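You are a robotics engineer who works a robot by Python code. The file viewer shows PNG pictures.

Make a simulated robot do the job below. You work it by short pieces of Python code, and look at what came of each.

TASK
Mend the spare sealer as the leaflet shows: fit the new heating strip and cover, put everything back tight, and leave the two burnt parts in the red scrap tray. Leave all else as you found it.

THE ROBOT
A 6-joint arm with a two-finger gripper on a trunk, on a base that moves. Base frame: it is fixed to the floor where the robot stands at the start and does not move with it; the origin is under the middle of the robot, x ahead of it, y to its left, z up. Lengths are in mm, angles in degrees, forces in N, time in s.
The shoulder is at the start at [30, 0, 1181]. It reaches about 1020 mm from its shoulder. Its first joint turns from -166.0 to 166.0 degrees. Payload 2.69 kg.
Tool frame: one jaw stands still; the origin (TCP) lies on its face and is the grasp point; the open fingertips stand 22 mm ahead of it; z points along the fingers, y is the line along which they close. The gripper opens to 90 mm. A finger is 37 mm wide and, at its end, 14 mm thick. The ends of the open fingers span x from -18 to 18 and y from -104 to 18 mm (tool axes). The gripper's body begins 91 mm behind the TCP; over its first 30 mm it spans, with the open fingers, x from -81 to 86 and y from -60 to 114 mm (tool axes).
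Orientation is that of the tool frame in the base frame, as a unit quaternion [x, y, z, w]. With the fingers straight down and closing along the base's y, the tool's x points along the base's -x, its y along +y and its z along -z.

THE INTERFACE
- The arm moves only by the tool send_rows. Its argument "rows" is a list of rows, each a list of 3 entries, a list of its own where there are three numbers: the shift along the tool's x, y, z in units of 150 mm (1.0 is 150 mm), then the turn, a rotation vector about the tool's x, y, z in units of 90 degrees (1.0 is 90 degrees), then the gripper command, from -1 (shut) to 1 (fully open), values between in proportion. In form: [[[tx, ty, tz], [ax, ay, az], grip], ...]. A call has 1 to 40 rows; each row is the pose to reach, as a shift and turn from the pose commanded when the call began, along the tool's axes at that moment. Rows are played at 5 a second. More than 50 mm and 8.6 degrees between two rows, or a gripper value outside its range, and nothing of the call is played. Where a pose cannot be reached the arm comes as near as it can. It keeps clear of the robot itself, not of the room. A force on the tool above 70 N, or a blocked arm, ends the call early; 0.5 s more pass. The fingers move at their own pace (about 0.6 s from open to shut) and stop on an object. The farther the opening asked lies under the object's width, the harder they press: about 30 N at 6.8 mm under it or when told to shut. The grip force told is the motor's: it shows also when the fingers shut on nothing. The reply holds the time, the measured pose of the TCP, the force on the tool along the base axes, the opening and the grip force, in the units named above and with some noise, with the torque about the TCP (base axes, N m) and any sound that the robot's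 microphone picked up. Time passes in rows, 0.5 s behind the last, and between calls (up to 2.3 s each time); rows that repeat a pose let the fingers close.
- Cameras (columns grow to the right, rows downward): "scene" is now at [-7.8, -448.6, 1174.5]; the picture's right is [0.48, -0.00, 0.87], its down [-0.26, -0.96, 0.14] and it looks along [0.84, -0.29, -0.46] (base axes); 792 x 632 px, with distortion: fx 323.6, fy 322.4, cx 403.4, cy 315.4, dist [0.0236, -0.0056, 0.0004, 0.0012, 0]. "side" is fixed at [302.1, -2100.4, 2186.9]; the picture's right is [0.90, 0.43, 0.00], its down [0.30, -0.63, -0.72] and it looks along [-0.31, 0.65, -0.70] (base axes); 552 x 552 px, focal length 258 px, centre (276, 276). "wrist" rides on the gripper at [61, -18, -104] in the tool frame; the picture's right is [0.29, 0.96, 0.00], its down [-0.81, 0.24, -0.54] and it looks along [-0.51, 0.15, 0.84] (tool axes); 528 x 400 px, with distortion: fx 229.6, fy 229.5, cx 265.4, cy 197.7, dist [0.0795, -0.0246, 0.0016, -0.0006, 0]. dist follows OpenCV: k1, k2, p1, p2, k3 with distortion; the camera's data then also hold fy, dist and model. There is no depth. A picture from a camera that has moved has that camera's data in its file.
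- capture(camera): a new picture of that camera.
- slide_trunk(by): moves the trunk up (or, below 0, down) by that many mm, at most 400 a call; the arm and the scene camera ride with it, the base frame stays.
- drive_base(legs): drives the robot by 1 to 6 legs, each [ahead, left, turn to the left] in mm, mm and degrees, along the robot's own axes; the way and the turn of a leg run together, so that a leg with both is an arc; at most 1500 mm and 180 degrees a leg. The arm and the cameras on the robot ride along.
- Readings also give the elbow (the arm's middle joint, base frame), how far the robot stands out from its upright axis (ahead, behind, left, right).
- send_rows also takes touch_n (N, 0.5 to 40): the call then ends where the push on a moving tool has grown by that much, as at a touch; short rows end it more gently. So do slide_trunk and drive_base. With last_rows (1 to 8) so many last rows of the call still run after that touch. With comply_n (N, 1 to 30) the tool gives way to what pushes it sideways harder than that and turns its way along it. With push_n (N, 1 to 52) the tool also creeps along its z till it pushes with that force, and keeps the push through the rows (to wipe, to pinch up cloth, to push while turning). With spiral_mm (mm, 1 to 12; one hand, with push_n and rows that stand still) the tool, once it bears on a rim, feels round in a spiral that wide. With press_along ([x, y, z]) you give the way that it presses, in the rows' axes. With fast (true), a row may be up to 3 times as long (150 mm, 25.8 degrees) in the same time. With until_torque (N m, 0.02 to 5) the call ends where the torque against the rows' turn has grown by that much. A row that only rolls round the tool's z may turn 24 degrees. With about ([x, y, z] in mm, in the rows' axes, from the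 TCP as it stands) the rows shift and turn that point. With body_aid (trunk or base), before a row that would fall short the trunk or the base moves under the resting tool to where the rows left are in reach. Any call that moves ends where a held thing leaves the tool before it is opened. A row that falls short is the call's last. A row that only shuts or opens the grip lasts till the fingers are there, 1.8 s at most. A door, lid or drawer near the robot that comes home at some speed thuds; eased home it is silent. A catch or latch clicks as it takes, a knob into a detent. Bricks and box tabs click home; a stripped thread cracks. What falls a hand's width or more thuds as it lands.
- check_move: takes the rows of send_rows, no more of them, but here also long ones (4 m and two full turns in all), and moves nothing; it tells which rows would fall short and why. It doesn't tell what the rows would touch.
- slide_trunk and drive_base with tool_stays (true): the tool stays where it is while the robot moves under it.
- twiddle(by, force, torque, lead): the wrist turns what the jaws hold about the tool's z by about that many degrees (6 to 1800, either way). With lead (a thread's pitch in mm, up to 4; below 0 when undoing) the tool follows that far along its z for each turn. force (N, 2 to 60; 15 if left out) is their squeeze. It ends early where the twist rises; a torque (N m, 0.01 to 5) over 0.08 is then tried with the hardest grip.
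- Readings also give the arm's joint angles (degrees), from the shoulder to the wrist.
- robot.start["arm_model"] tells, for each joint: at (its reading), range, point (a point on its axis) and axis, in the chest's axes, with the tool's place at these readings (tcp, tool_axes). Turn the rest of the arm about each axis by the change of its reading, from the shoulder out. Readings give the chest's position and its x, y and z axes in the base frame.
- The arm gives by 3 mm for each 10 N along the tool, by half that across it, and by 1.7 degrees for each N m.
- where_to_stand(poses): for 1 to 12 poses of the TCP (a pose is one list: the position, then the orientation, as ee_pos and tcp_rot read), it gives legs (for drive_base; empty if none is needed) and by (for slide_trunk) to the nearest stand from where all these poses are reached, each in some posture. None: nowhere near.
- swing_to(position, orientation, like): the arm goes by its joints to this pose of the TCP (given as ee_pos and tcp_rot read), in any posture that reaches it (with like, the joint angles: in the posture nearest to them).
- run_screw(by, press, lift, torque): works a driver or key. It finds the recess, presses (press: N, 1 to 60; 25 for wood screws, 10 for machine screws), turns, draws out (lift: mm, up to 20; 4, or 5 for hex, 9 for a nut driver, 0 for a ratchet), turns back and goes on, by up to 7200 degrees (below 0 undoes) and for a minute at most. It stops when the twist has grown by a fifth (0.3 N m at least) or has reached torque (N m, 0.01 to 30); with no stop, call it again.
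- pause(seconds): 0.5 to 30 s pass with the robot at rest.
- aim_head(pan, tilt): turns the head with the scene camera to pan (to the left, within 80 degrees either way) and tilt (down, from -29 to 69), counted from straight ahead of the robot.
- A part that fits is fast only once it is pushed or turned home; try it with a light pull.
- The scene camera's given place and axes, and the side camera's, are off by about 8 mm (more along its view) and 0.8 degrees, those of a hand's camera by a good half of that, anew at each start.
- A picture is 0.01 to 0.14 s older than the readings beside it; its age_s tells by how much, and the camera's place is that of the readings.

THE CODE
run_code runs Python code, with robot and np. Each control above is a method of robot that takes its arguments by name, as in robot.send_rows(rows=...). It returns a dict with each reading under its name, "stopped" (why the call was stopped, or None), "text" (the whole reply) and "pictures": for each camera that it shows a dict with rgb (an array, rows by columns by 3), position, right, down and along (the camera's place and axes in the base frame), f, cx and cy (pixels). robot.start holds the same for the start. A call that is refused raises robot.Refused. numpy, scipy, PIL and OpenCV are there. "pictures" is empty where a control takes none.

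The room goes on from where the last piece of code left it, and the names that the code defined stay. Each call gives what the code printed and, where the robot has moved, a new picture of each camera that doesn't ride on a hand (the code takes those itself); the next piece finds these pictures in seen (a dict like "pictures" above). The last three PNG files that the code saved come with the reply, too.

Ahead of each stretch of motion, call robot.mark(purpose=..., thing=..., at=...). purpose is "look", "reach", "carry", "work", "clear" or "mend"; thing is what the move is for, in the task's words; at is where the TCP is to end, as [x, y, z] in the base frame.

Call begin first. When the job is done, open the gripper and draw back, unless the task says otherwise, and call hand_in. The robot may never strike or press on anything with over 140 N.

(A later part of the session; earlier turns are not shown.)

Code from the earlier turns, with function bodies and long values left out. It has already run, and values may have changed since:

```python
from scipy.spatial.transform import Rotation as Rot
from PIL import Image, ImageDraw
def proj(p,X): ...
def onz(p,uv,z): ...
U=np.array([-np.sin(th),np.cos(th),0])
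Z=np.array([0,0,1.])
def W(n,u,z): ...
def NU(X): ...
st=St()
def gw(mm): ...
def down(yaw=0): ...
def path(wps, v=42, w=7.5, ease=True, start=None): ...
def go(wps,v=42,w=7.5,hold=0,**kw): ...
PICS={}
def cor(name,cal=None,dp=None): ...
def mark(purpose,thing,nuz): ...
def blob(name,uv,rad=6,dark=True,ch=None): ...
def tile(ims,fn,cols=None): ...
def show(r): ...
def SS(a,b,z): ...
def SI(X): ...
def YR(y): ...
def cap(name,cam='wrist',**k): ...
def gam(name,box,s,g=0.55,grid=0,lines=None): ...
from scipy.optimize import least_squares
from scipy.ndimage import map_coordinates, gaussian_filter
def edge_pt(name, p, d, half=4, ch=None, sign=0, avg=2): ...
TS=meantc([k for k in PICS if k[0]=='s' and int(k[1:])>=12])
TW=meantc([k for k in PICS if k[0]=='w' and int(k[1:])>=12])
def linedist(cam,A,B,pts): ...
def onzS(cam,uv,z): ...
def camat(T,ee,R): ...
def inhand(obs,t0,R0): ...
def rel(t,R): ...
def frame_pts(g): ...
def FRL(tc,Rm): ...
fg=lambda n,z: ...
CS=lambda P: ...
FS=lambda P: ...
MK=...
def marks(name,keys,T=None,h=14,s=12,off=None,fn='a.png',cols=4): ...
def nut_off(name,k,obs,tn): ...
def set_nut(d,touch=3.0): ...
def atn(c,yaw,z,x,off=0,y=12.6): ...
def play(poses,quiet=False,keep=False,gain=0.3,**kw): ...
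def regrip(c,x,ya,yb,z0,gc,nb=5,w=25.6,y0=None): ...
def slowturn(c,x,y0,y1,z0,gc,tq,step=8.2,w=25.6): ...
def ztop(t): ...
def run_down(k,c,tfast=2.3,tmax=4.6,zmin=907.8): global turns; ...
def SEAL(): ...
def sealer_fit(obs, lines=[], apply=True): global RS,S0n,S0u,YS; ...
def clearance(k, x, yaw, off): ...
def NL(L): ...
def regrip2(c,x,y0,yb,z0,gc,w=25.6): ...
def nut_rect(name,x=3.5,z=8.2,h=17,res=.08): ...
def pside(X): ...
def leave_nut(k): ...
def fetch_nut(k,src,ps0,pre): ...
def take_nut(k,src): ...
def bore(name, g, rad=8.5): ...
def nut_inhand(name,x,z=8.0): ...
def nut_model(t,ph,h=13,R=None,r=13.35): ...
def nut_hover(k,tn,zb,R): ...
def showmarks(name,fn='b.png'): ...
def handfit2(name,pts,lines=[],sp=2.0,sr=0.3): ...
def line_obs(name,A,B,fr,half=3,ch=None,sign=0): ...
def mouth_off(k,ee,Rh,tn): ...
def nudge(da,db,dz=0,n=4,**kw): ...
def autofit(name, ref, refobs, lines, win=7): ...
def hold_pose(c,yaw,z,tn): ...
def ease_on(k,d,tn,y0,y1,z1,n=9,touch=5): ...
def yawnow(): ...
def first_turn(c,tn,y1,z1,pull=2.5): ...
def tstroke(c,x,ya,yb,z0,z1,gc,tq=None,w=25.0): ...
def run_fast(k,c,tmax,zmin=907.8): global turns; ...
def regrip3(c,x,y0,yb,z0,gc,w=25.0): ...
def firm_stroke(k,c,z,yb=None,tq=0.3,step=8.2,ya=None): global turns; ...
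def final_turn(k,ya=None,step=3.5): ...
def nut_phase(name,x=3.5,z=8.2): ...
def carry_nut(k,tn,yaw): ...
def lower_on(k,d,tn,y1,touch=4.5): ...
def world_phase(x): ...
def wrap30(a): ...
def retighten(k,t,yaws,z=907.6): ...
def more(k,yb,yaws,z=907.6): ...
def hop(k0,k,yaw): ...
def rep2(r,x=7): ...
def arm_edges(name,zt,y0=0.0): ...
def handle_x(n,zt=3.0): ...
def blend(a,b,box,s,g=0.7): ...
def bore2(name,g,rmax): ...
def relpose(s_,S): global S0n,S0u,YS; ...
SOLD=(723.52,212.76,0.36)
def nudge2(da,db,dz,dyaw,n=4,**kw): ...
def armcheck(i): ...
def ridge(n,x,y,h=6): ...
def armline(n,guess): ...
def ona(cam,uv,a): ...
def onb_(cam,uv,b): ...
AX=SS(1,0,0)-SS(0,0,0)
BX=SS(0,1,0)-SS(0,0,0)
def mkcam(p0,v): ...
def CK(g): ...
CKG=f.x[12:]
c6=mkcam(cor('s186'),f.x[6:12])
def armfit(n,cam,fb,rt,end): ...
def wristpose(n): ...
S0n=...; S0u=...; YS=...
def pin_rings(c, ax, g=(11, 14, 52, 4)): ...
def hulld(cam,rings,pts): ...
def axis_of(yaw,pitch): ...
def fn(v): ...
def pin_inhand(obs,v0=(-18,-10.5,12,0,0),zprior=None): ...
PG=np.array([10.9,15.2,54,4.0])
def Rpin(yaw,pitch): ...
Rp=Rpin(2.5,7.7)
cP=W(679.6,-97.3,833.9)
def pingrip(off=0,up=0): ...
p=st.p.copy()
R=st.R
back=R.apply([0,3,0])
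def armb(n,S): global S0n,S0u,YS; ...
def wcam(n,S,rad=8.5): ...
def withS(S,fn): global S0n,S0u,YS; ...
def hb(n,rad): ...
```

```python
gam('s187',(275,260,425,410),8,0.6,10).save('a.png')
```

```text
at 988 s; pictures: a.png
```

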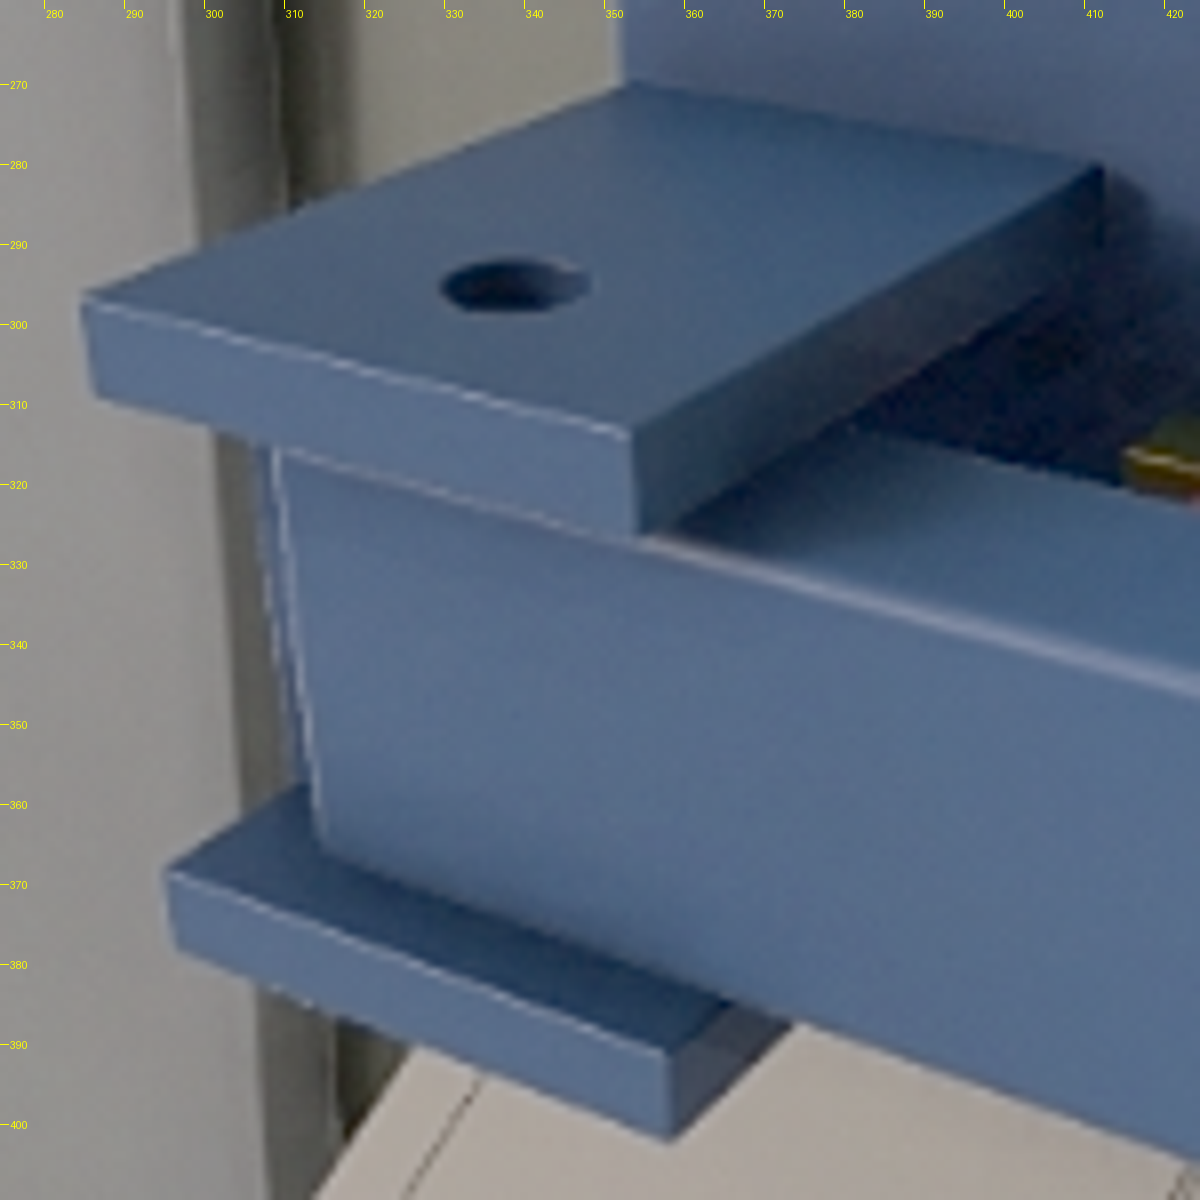

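```python
ck187={'tFL':(353.6,313.6),'tFR':(284.4,296.4),'tiL':(354.2,326.8),'tiR':(286.3,308.8),'rFL':(357.9,391.3),'rFR':(294.8,368.0),'rRL':(358.3,402.3),'rRR':(296.3,377.8),'fFL':(412.4,279.7),'fFR':(353,269.8),'hole':(338.9,295.2)}
nb7=bore2('s187',(540,297),13)
G=CK(CKG)
def fn(v):
    c=mkcam(cor('s187'),v); e=[]
    for k,uv in ck187.items(): e+=list(proj(c,[SS(*G[k])])[0]-uv)
    e+=list(proj(c,[SS(*MK['nFR'])])[0]-nb7)+list(v[:3]/6)+list(v[3:]/3); return np.array(e)
f=least_squares(fn,np.zeros(6),jac=lambda v:np.stack([(fn(v+e*.02)-fn(v-e*.02))/.04 for e in np.eye(6)],1)); print(f.x.round(2),f.fun.round(1)); c7=mkcam(cor('s187'),f.x)
for z in(924.3,925):
    print(z,'s186',[onzS(c6,q,z).round(1).tolist() for q in[(247,352),(253.3,382),(345,437.1),(480,498.4)]],'s187',[onzS(c7,q,z).round(1).tolist() for q in[(308.9,322),(312.6,352),(400,396.7),(480,425.3)]])
print('web',[onb_(c7,q,-176.2).round(1) for q in[(306,320),(310.7,355)]])
print([edge_pt('s187',q,(0,1),half=4,ch=[-1,0,1],sign=-1) for q in[(400,396.7),(480,425.3)]])
```

```text
[ 1.66  0.71 -0.98 -0.19 -0.02  0.15] [-0.2 -0.3 -0.4 -0.   0.1  0.2 -0.4 -0.   0.3 -0.1  0.  -0.3  0.6 -0.   0.1  0.1  0.2  0.4  0.   0.2 -0.1 -0.2 -0.1  0.2  0.3  0.1 -0.2 -0.1 -0.   0. ]
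924.3 s186 [[-7.2, -167.1, 924.3], [7.7, -167.2, 924.3], [16.0, -118.1, 924.3], [15.9, -66.3, 924.3]] s187 [[-9.7, -167.5, 924.3], [7.8, -167.5, 924.3], [16.6, -114.4, 924.3], [16.4, -76.4, 924.3]]
925 s186 [[-7.9, -166.0, 925.0], [6.9, -166.1, 925.0], [15.1, -117.5, 925.0], [15.0, -66.2, 925.0]] s187 [[-10.2, -166.7, 925.0], [7.2, -166.7, 925.0], [15.9, -114.0, 925.0], [15.8, -76.3, 925.0]]
web [array([  -6.3, -176.2,  918. ]), array([  15.6, -176.2,  917.8])]
[array([400.  , 396.22]), array([480.  , 424.88])]
at 988 s; pictures: none, as the robot has not moved
```

```python
show(st.last)
mark('reach','the hinge pin',NU(pingrip()))
G33=gw(33)
h=pingrip(5.5,36)
ps=path([(W(690,170,978),down(72),gw(36)),(W(662,20,968),down(28),G33),(pingrip(5.5,62)+U*8,Rp,G33),(h+Z*9,Rp,G33)])
ps+=[(h+Z*3,Rp,G33),(h,Rp,G33)]
r=play(ps)
cap('w188'); cap('s188','scene')
k,s=pin_rings(cP,axis_of(2.5,-7.7),PG); cam=camat(TW,np.array(r['ee_pos']),Rot.from_quat(r['tcp_rot']))
box=(200,140,300,270); im=gam('w188',box,7,0.7,10); im2=im.copy(); d=ImageDraw.Draw(im2)
for L_ in k+s: d.line([((x-box[0]+.5)*7,(y-box[1]+.5)*7) for x,y in proj(cam,L_)],fill=(0,255,0))
tile([im,im2],'a.png',cols=2)
```

```text
t 987.7 nuz [710.24 215.81 961.6 ] cmd [709.99 215.12 960.95] yaw 94.0 lean n -0.18 u 3.66 F [-0.75  0.12  0.7 ] T [-0.01  0.01  0.  ] w 39.2 ff 0.2
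t 991.9 nuz [661.58 -80.4  883.6 ] cmd [662.05 -81.27 884.49] yaw 2.7 lean n -7.60 u -0.33 F [-0.65 -0.68  0.1 ] T [ 0.02 -0.    0.01] w 33.3 ff 0.0
at 992 s; pictures: scene, side, a.png
```

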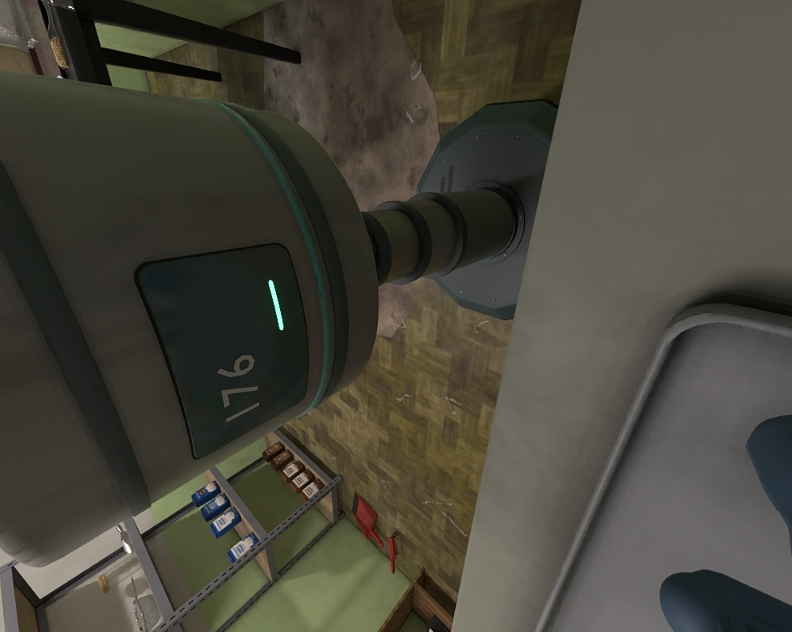

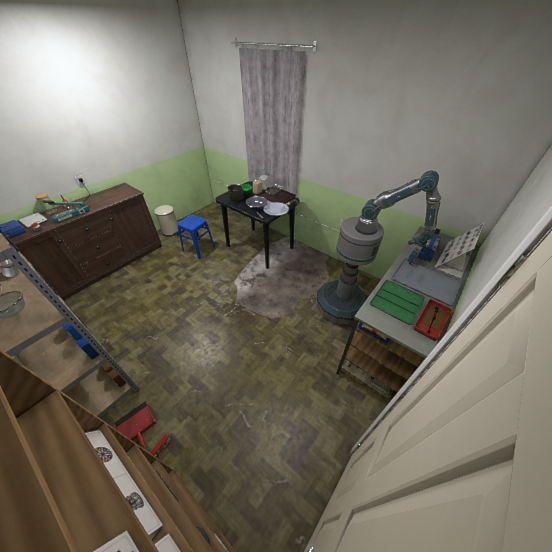

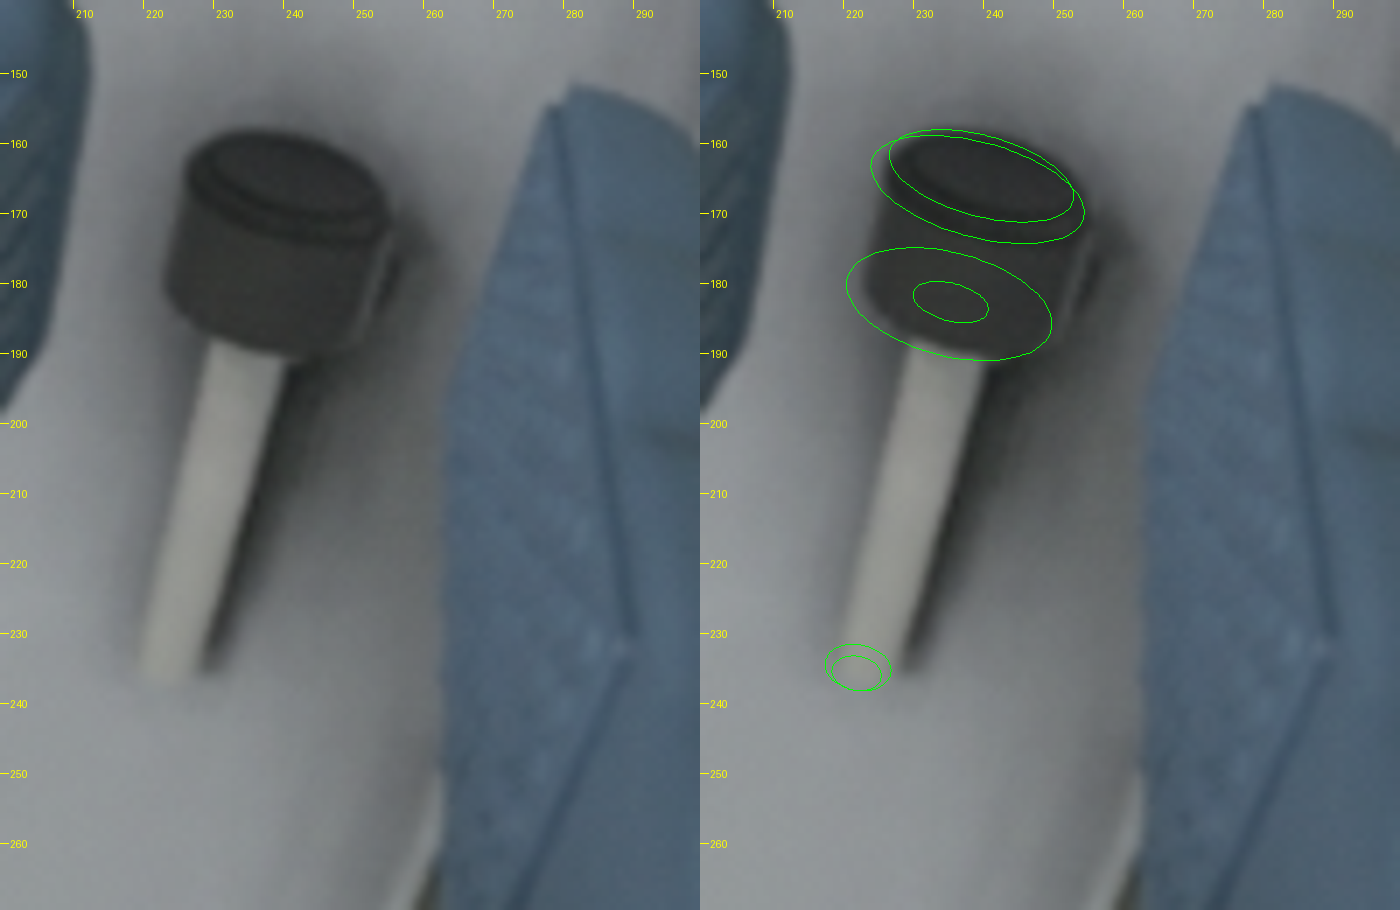

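```python
cP=W(679.8,-97.0,833.9)
r=go([(pingrip(4.5,0),Rp,G33)],v=7,touch_n=4,keep=True)
if not r['stopped']:
    GP=gw(13)
    r=play([(pingrip(2),Rp,gw(28)),(pingrip(0),Rp,gw(25)),(pingrip(-0.3),Rp,gw(23)),(pingrip(-0.3),Rp,GP),(pingrip(-0.3),Rp,GP)],keep=True)
cap('w189')
tile([gam('w189',(205,170,285,290),7,0.6,10),gam('w7',(205,170,285,290),7,0.6,10)],'a.png',cols=2)
```

```text
t 993.8 nuz [663.64 -80.8  848.9 ] cmd [662.5  -82.34 848.87] yaw 2.7 lean n -7.49 u -0.31 F [ 0.02  0.32 -0.4 ] T [ 0.01  0.01 -0.01] w 33.3 ff 0.0
t 995.8 nuz [664.12 -86.66 848.8 ] cmd [662.71 -87.14 848.87] yaw 2.5 lean n -7.72 u -0.34 F [-0.05  0.19  0.3 ] T [ 0.    0.03 -0.05] w 19.9 ff 29.3
   >> mean force: [-0.28, 0.03, 0.36]
at 996 s; pictures: scene, side, a.png
```

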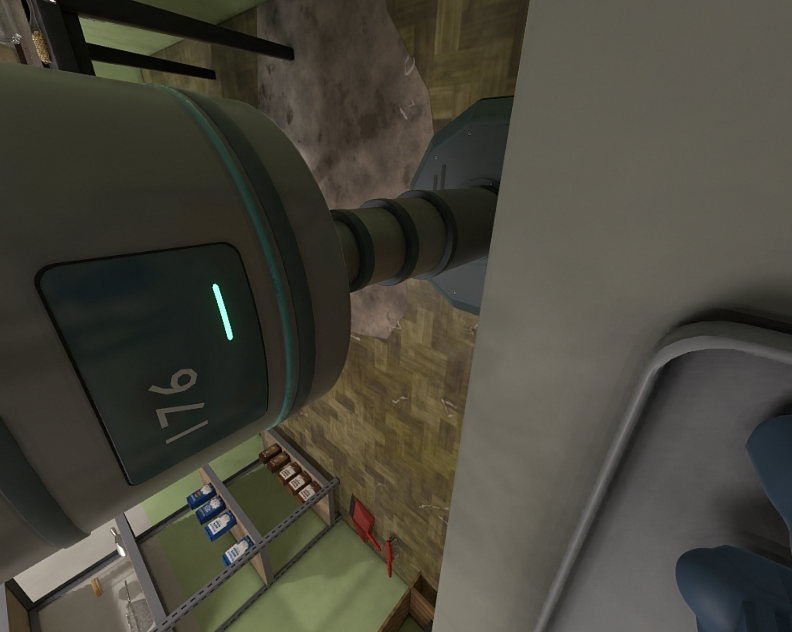

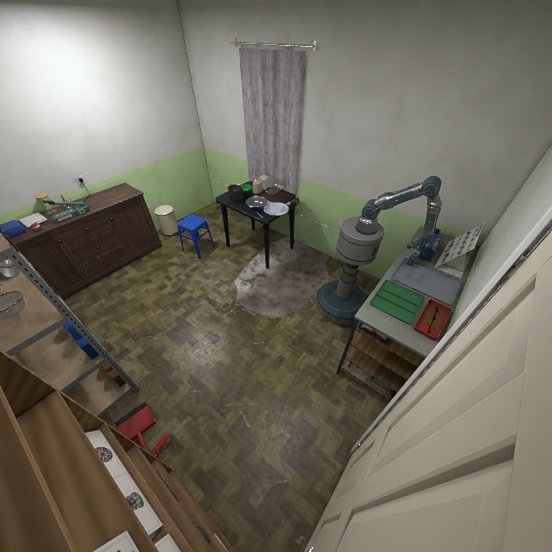

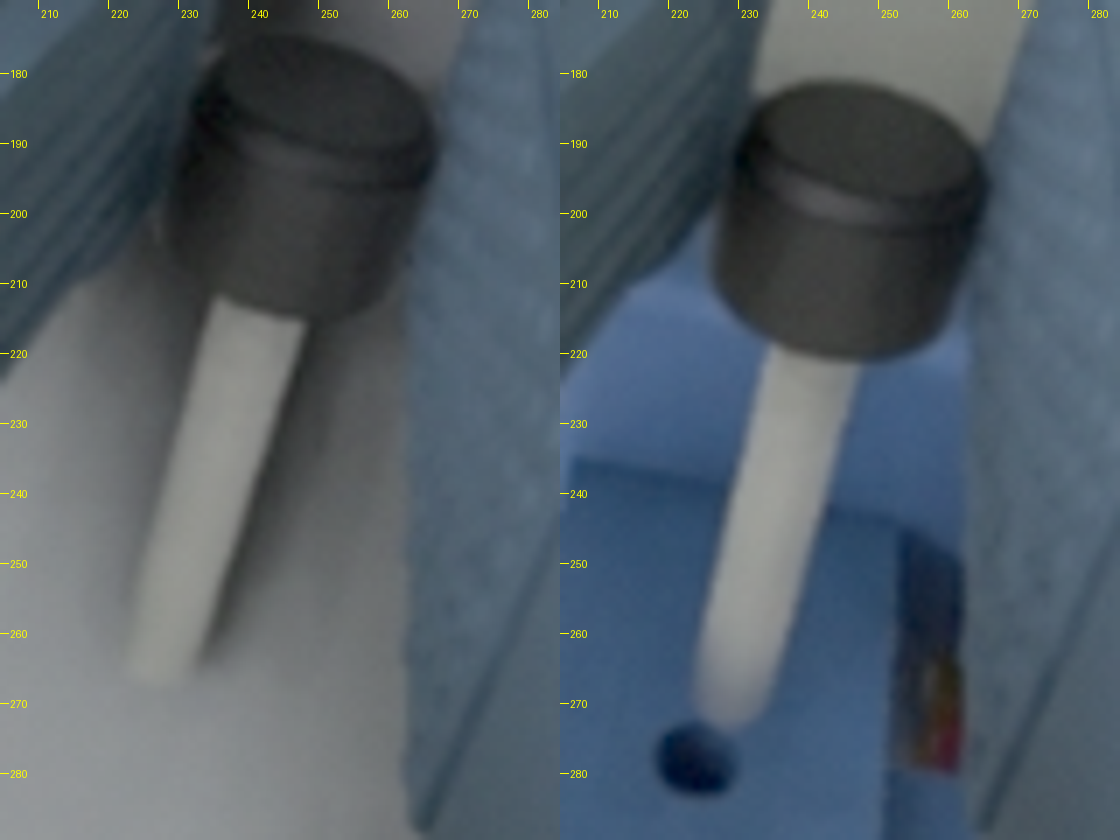

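```python
HOLE=np.array([-23.7,-154.5,915.2]); RI=YR(0)
tipH=np.array([-70.8,-10.2,12.6])
def pinpose(a,b=HOLE[1],z=HOLE[2],R=None,t=None):
    R=R or RI; return SS(a,b,z)-R.apply(tipH if t is None else t)
p1=pinpose(-34); print(NU(p1))
mark('carry','the hinge pin',NU(pinpose(29)))
st.p=st.p+W(0.7,0.3,0)
q=NU(p1)
ps=path([(st.p+Z*26,Rp),(W(650,-45,918),Rpin(3.5,3)),(W(q[0]-5,q[1]-22,q[2]+2),RI),(W(q[0]-3,q[1]-4,q[2]+0.5),RI)],v=36)
ps+=[(W(q[0]-1.5,q[1]-1.2,q[2]),RI,st.g),(W(q[0]-.5,q[1]-.3,q[2]),RI,st.g),(p1,RI,st.g)]
r=play(ps)
r=robot.aim_head(pan=0,tilt=18); st.last=r; show(r)
cap('w190'); cap('s190','scene')
gam('w190',(180,160,300,330),6,0.6,10).save('a.png'); gam('s190',(400,330,792,632),4,0.6,20).save('b.png')
```

```text
[636.21  58.35 927.8 ]
t 998.7 nuz [636.4   57.47 926.4 ] cmd [636.27  58.09 927.38] yaw 4.2 lean n 0.13 u -0.09 F [ 0.12 -0.48 -1.3 ] T [-0.03  0.01  0.  ] w 19.9 ff 29.6
t 1000.1 nuz [636.4   57.47 926.4 ] cmd [636.27  58.09 927.38] yaw 4.2 lean n 0.13 u -0.09 F [-0.43 -1.55  0.  ] T [ 0.01  0.01 -0.01] w 19.9 ff 29.3
at 1000 s; pictures: scene, side, a.png, b.png
```

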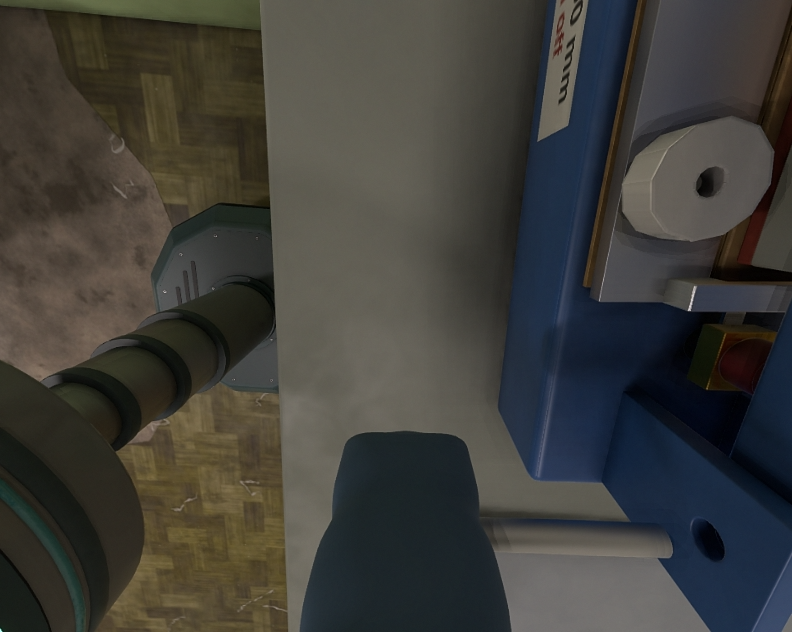

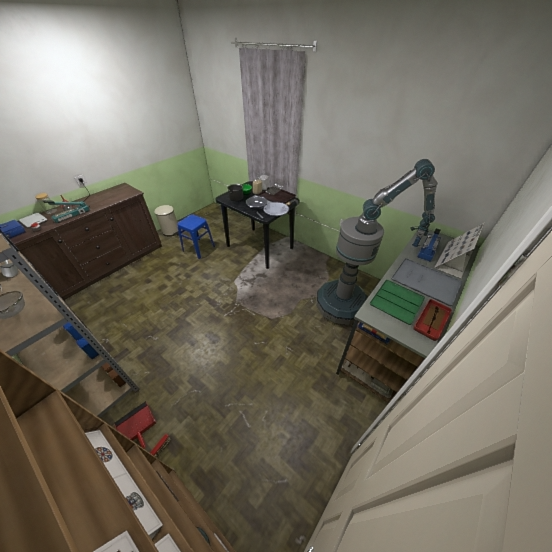

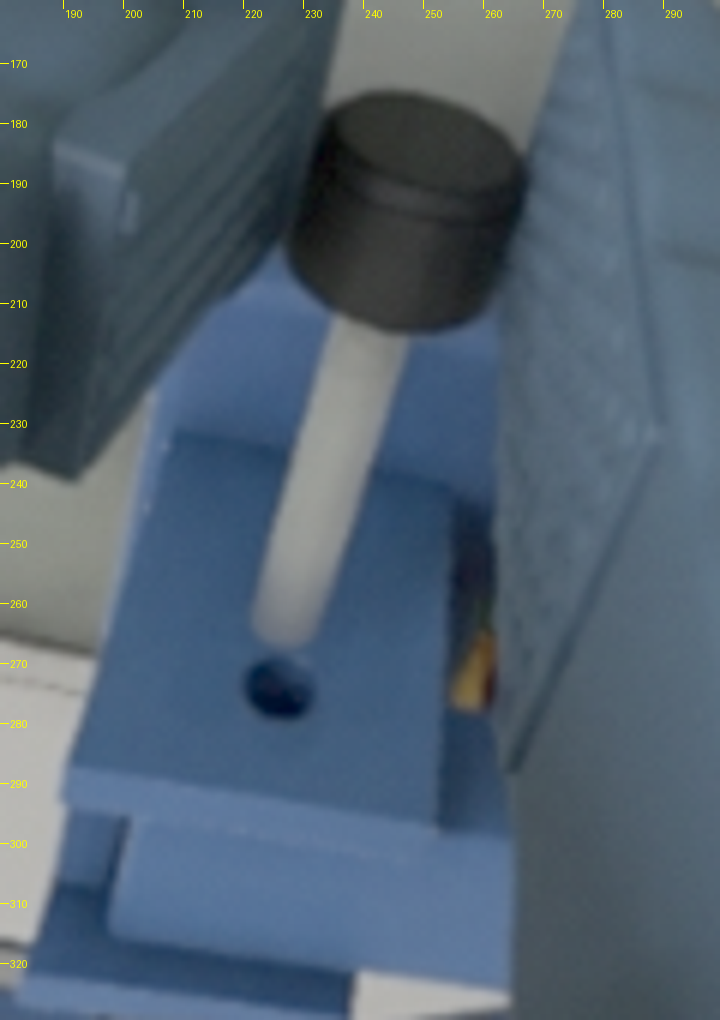

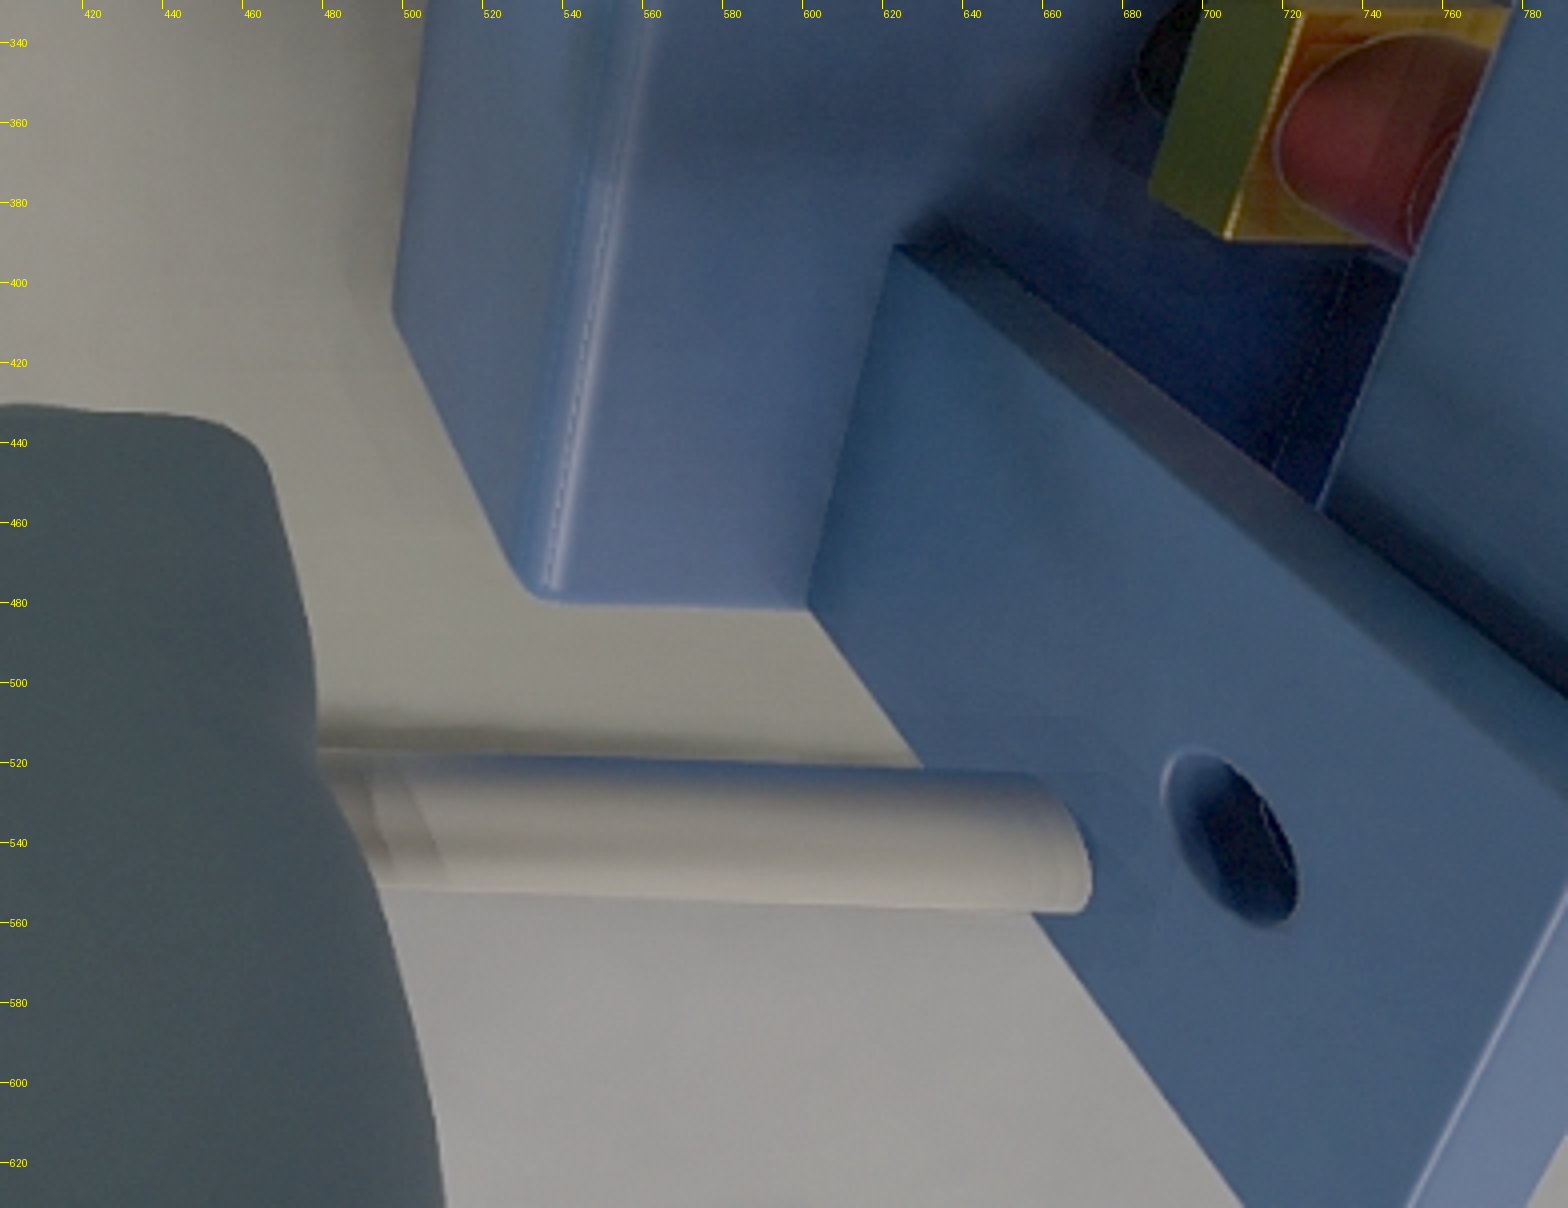

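```python
tile([gam('w190',(180,225,270,335),9,0.6,10),gam('s190',(580,150,760,370),4,0.6,10).resize((810,990))],'a.png',cols=2)
gam('s190',(640,500,740,580),11,0.5,10).save('b.png')
```

```text
at 1000 s; pictures: a.png, b.png
```

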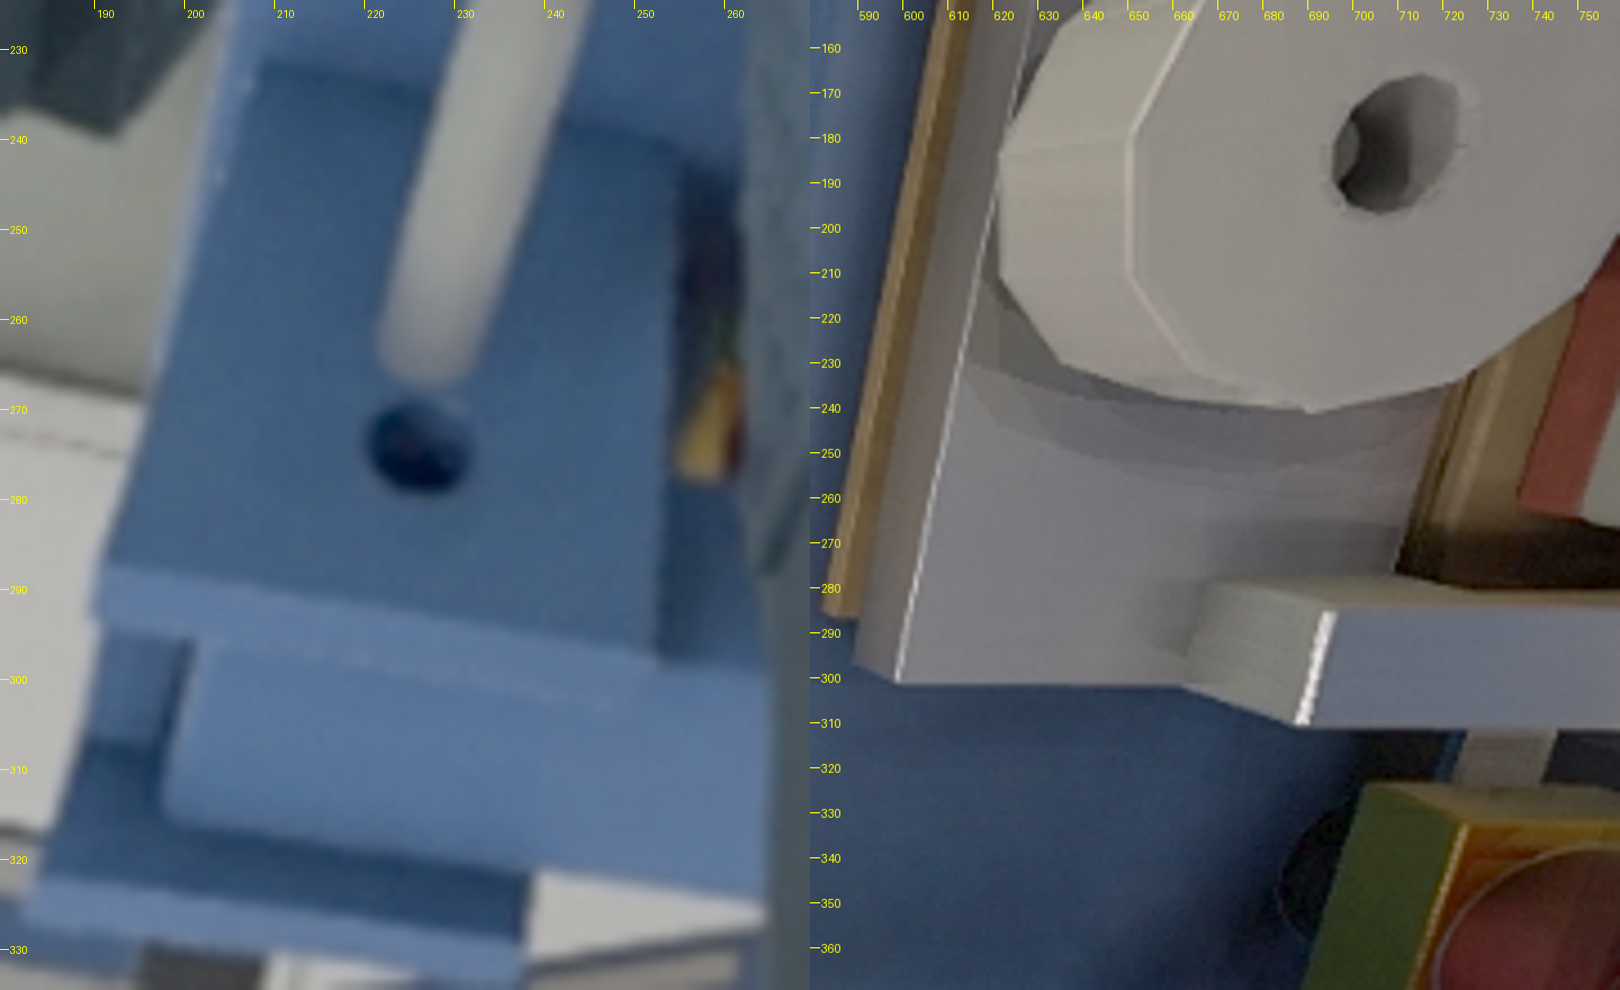

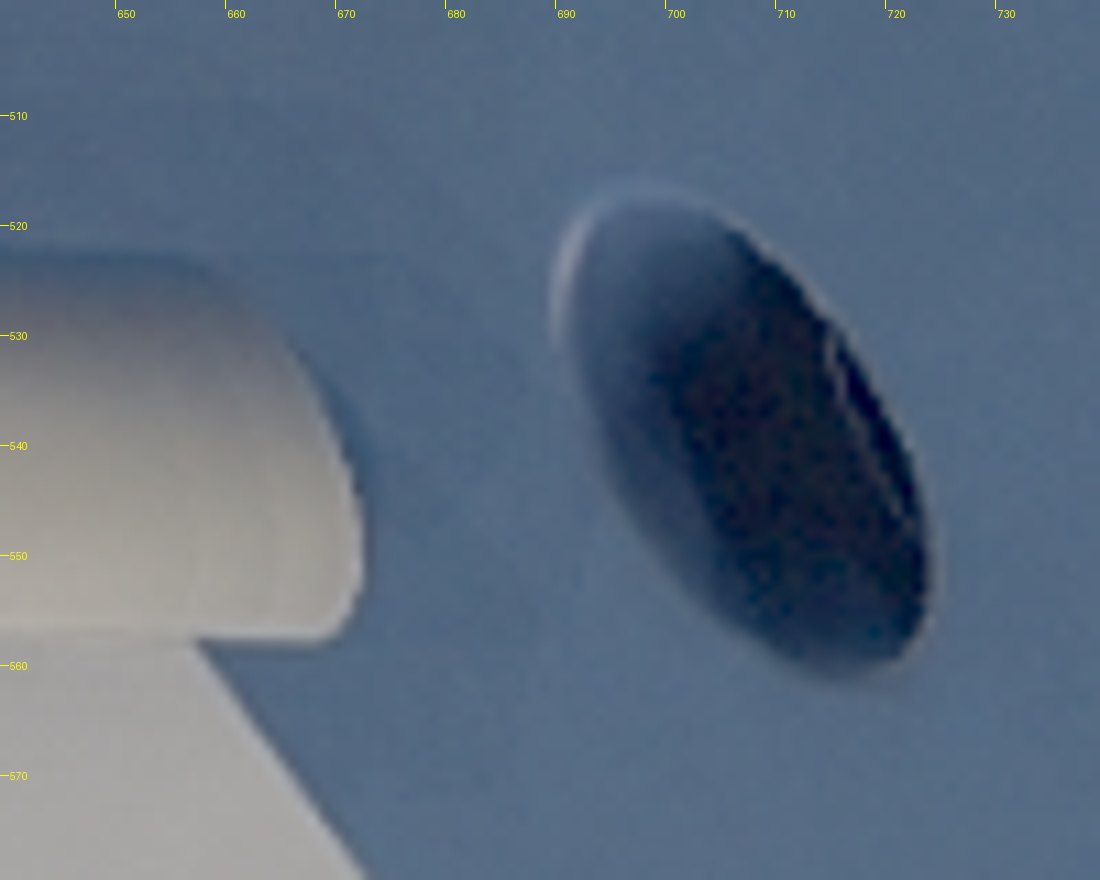

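```python
G=CK(CKG); HOLE=np.array(G['hole'])
wobs={'hole':(226.1,273.9),'tFR':(190.8,287.0),'tFL':(252.6,297.2),'fFR':(208.3,231.5),'fFL':(254.8,240.7),'rFL':(237.9,329.5),'rFR':(183.2,321.6)}
sobs={'hole':(707.0,538.6),'fFL':(623,390.7),'fFR':(601.3,481.5)}
smk={'nFR':(709.6,181.2),'cFR':(598.5,301.3),'bFR':(687.3,310.8),'iFR':(694.6,285.0)}
sl=[('tFR','tFL',[(752,631),(771.5,592),(791,553)]),('fFR','tFR',[(657.5,558),(672.5,579),(710,630)]),('fFL','tFL',[(700,455),(785,526)])]
KW=[(245,174.6),(258,178),(266.5,188),(263,203),(257,212),(248,215),(236,212),(227.3,202),(230.7,188),(236,177.3)]
SWp=[edge_pt('w190',(x,y),(1,0),half=3,ch=[1,1,0],sign=s,avg=1) for x,y,s in((233.5,216,1),(229.3,232,1),(225,248,1),(222,260,1),(246.5,218,-1),(242,234,-1),(237.3,250,-1),(233.5,261,-1))]+[(226.5,267.8)]
SSp=[edge_pt('s190',(x,y),(0,1),half=3,ch=[1,1,1],sign=-1) for x,y in((540,518.6),(570,519.5),(600,520.5),(625,521.3))]+[(650,522.3)]+[edge_pt('s190',(x,y),(0,1),half=3,ch=[-1,0,1],sign=1) for x,y in((510,552),(550,553.6),(600,555.3),(640,556.8))]+[(664,557.7),(672.6,548),(669.5,537),(665,529.5)]
def pinfit(wn,sn,wobs,sobs,smk,sl,KW,SWp,SSp):
    ee=np.array(PICS[wn]['ee']); R0=Rot.from_quat(PICS[wn]['q'])
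    def parts(v):
        R=Rot.from_rotvec(np.radians(v[3:6]))*R0; e=ee+v[:3]; cw=camat(TW,e,R); cs=mkcam(camat(TS,e,R),v[6:12])
        c=e+R.apply(v[12:15]); ax=R.apply(Rot.from_euler('zy',v[15:17],degrees=True).apply([-1,0,0])); return cw,cs,c,ax,e,R
    def fn(v):
        cw,cs,c,ax,e_,R=parts(v); k,s=pin_rings(c,ax,(v[17],15.2,v[18],v[19])); e=[]
        for kk,uv in wobs.items(): e+=list((proj(cw,[SS(*G[kk])])[0]-uv)/(.3 if kk=='hole' else .7))
        for kk,uv in sobs.items(): e+=list((proj(cs,[SS(*G[kk])])[0]-uv)/(.5 if kk=='hole' else 1.5))
        for kk,uv in smk.items(): e+=list((proj(cs,[SS(*MK[kk])])[0]-uv)/1.5)
        for A,B,uv in sl: e+=[x/2 for x in linedist(cs,SS(*G[A]),SS(*G[B]),uv)]
        e+=list(hulld(cw,k,KW)/.6)+list(hulld(cw,s,SWp)/.4)+list(hulld(cs,s,SSp)/.5)
        e+=list(v[:3]/2.5)+list(v[3:6]/.3)+list(v[6:9]/2.5)+list(v[9:12]/1.5)+[(v[17]-10.5)/.4,(v[18]-54)/1.,(v[19]-4)/.1]
        return np.array(e)
    f=least_squares(fn,np.r_[np.zeros(12),-16.5,-10.2,12.6,0,0,10.5,54,4],jac=lambda v:np.stack([(fn(v+e*.02)-fn(v-e*.02))/.04 for e in np.eye(20)],1))
    cw,cs,c,ax,e_,R=parts(f.x); a=SI(c+ax)-SI(c); at_=SI(c)+a*(HOLE[0]-SI(c)[0])/a[0]
    print('hand',NU(f.x[:3]).round(2),NU(f.x[3:6]).round(2),'head',NU(f.x[6:9]).round(2),NU(f.x[9:12]).round(2)); print('pin',f.x[12:].round(2)); print('res',f.fun.round(1))
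    print('knob face',SI(c).round(2),'tip',SI(c+ax*f.x[18]).round(2),'axis yaw %.2f pitch %.2f'%(np.degrees(np.arcsin(a[1])),np.degrees(np.arcsin(a[2]))),'tip off hole',(SI(c+ax*f.x[18])-HOLE).round(2)); return f.x,parts(f.x)
v,(cw,cs,c,ax,eH,RH)=pinfit('w190','s190',wobs,sobs,smk,sl,KW,SWp,SSp)
print('arm end in wrist view',[onzS(cw,q,924.6).round(1) for q in((201,298),(198,313))])
```

```text
hand [ 0.72 -0.65 -0.22] [-0.01 -0.05  0.07] head [1.76 2.03 0.39] [-0.01  0.22 -0.13]
pin [-16.7   -9.99  12.25   0.18  -0.31  10.15  53.33   3.93]
res [ 0.1  1.  -0.9  0.3 -1.1  0.1 -0.2 -0.   0.2  0.5  1.2 -0.4  0.4 -0.1 -0.7  0.3  0.9  0.5  1.   0.7  1.7  0.7 -1.2 -0.1 -1.1  0.2 -0.5 -1.2  0.3  0.5  0.6
  0.1  0.3  0.1  0.6  1.   0.3  0.4 -0.5  0.7 -1.6  0.3  0.6  0.3 -0.3 -0.8  0.4  0.8  0.6 -0.5  0.8  0.7  0.3 -0.2  1.4 -0.3 -0.1 -0.1 -0.3 -0.4 -0.2 -0.3
 -0.  -0.2 -0.4 -0.3 -0.7  0.6  0.2 -0.3 -0.1 -0.1 -0.1  0.2  0.9  0.6  0.2  0.   0.1 -0.1 -0.9 -0.7 -0.7]
knob face [ -87.27 -155.92  914.  ] tip [ -33.94 -156.12  914.45] axis yaw -0.22 pitch 0.48 tip off hole [-10.2   -1.64  -0.69]
arm end in wrist view [array([  -5.8, -167.9,  924.6]), array([  13. , -167.5,  924.6])]
at 1000 s; pictures: none, as the robot has not moved
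```

```python
tipH=v[12:15]+Rot.from_euler('zy',v[15:17],degrees=True).apply([-v[18],0,0]); print(tipH)
t0=st.p+st.R.apply(tipH); R0=st.R; dR=BX*np.radians(0.3)+Z*np.radians(0.15); ps=[]
for f in(.2,.45,.7,.9,1):
    R=Rot.from_rotvec(dR*f)*R0; ps.append((t0+AX*7*f+(BX*1.5+Z*0.6)*min(1,f*1.4)-R.apply(tipH),R,st.g))
r=play(ps,keep=True,touch_n=4)
cap('w191'); cap('s191','scene')
tile([gam('w191',(180,225,270,335),9,0.6,10),gam('s191',(590,370,752,568),5,0.5,10)],'a.png',cols=2)
gam('s191',(640,500,740,580),11,0.5,10).save('b.png')
```

```text
[-70.04 -10.16  11.96]
t 1001.4 nuz [642.38  59.11 928.9 ] cmd [643.19  59.93 928.35] yaw 4.1 lean n -0.43 u -0.19 F [ 0.36  0.2  -0.5 ] T [-0.02  0.07 -0.02] w 19.9 ff 29.6
at 1001 s; pictures: scene, side, a.png, b.png
```

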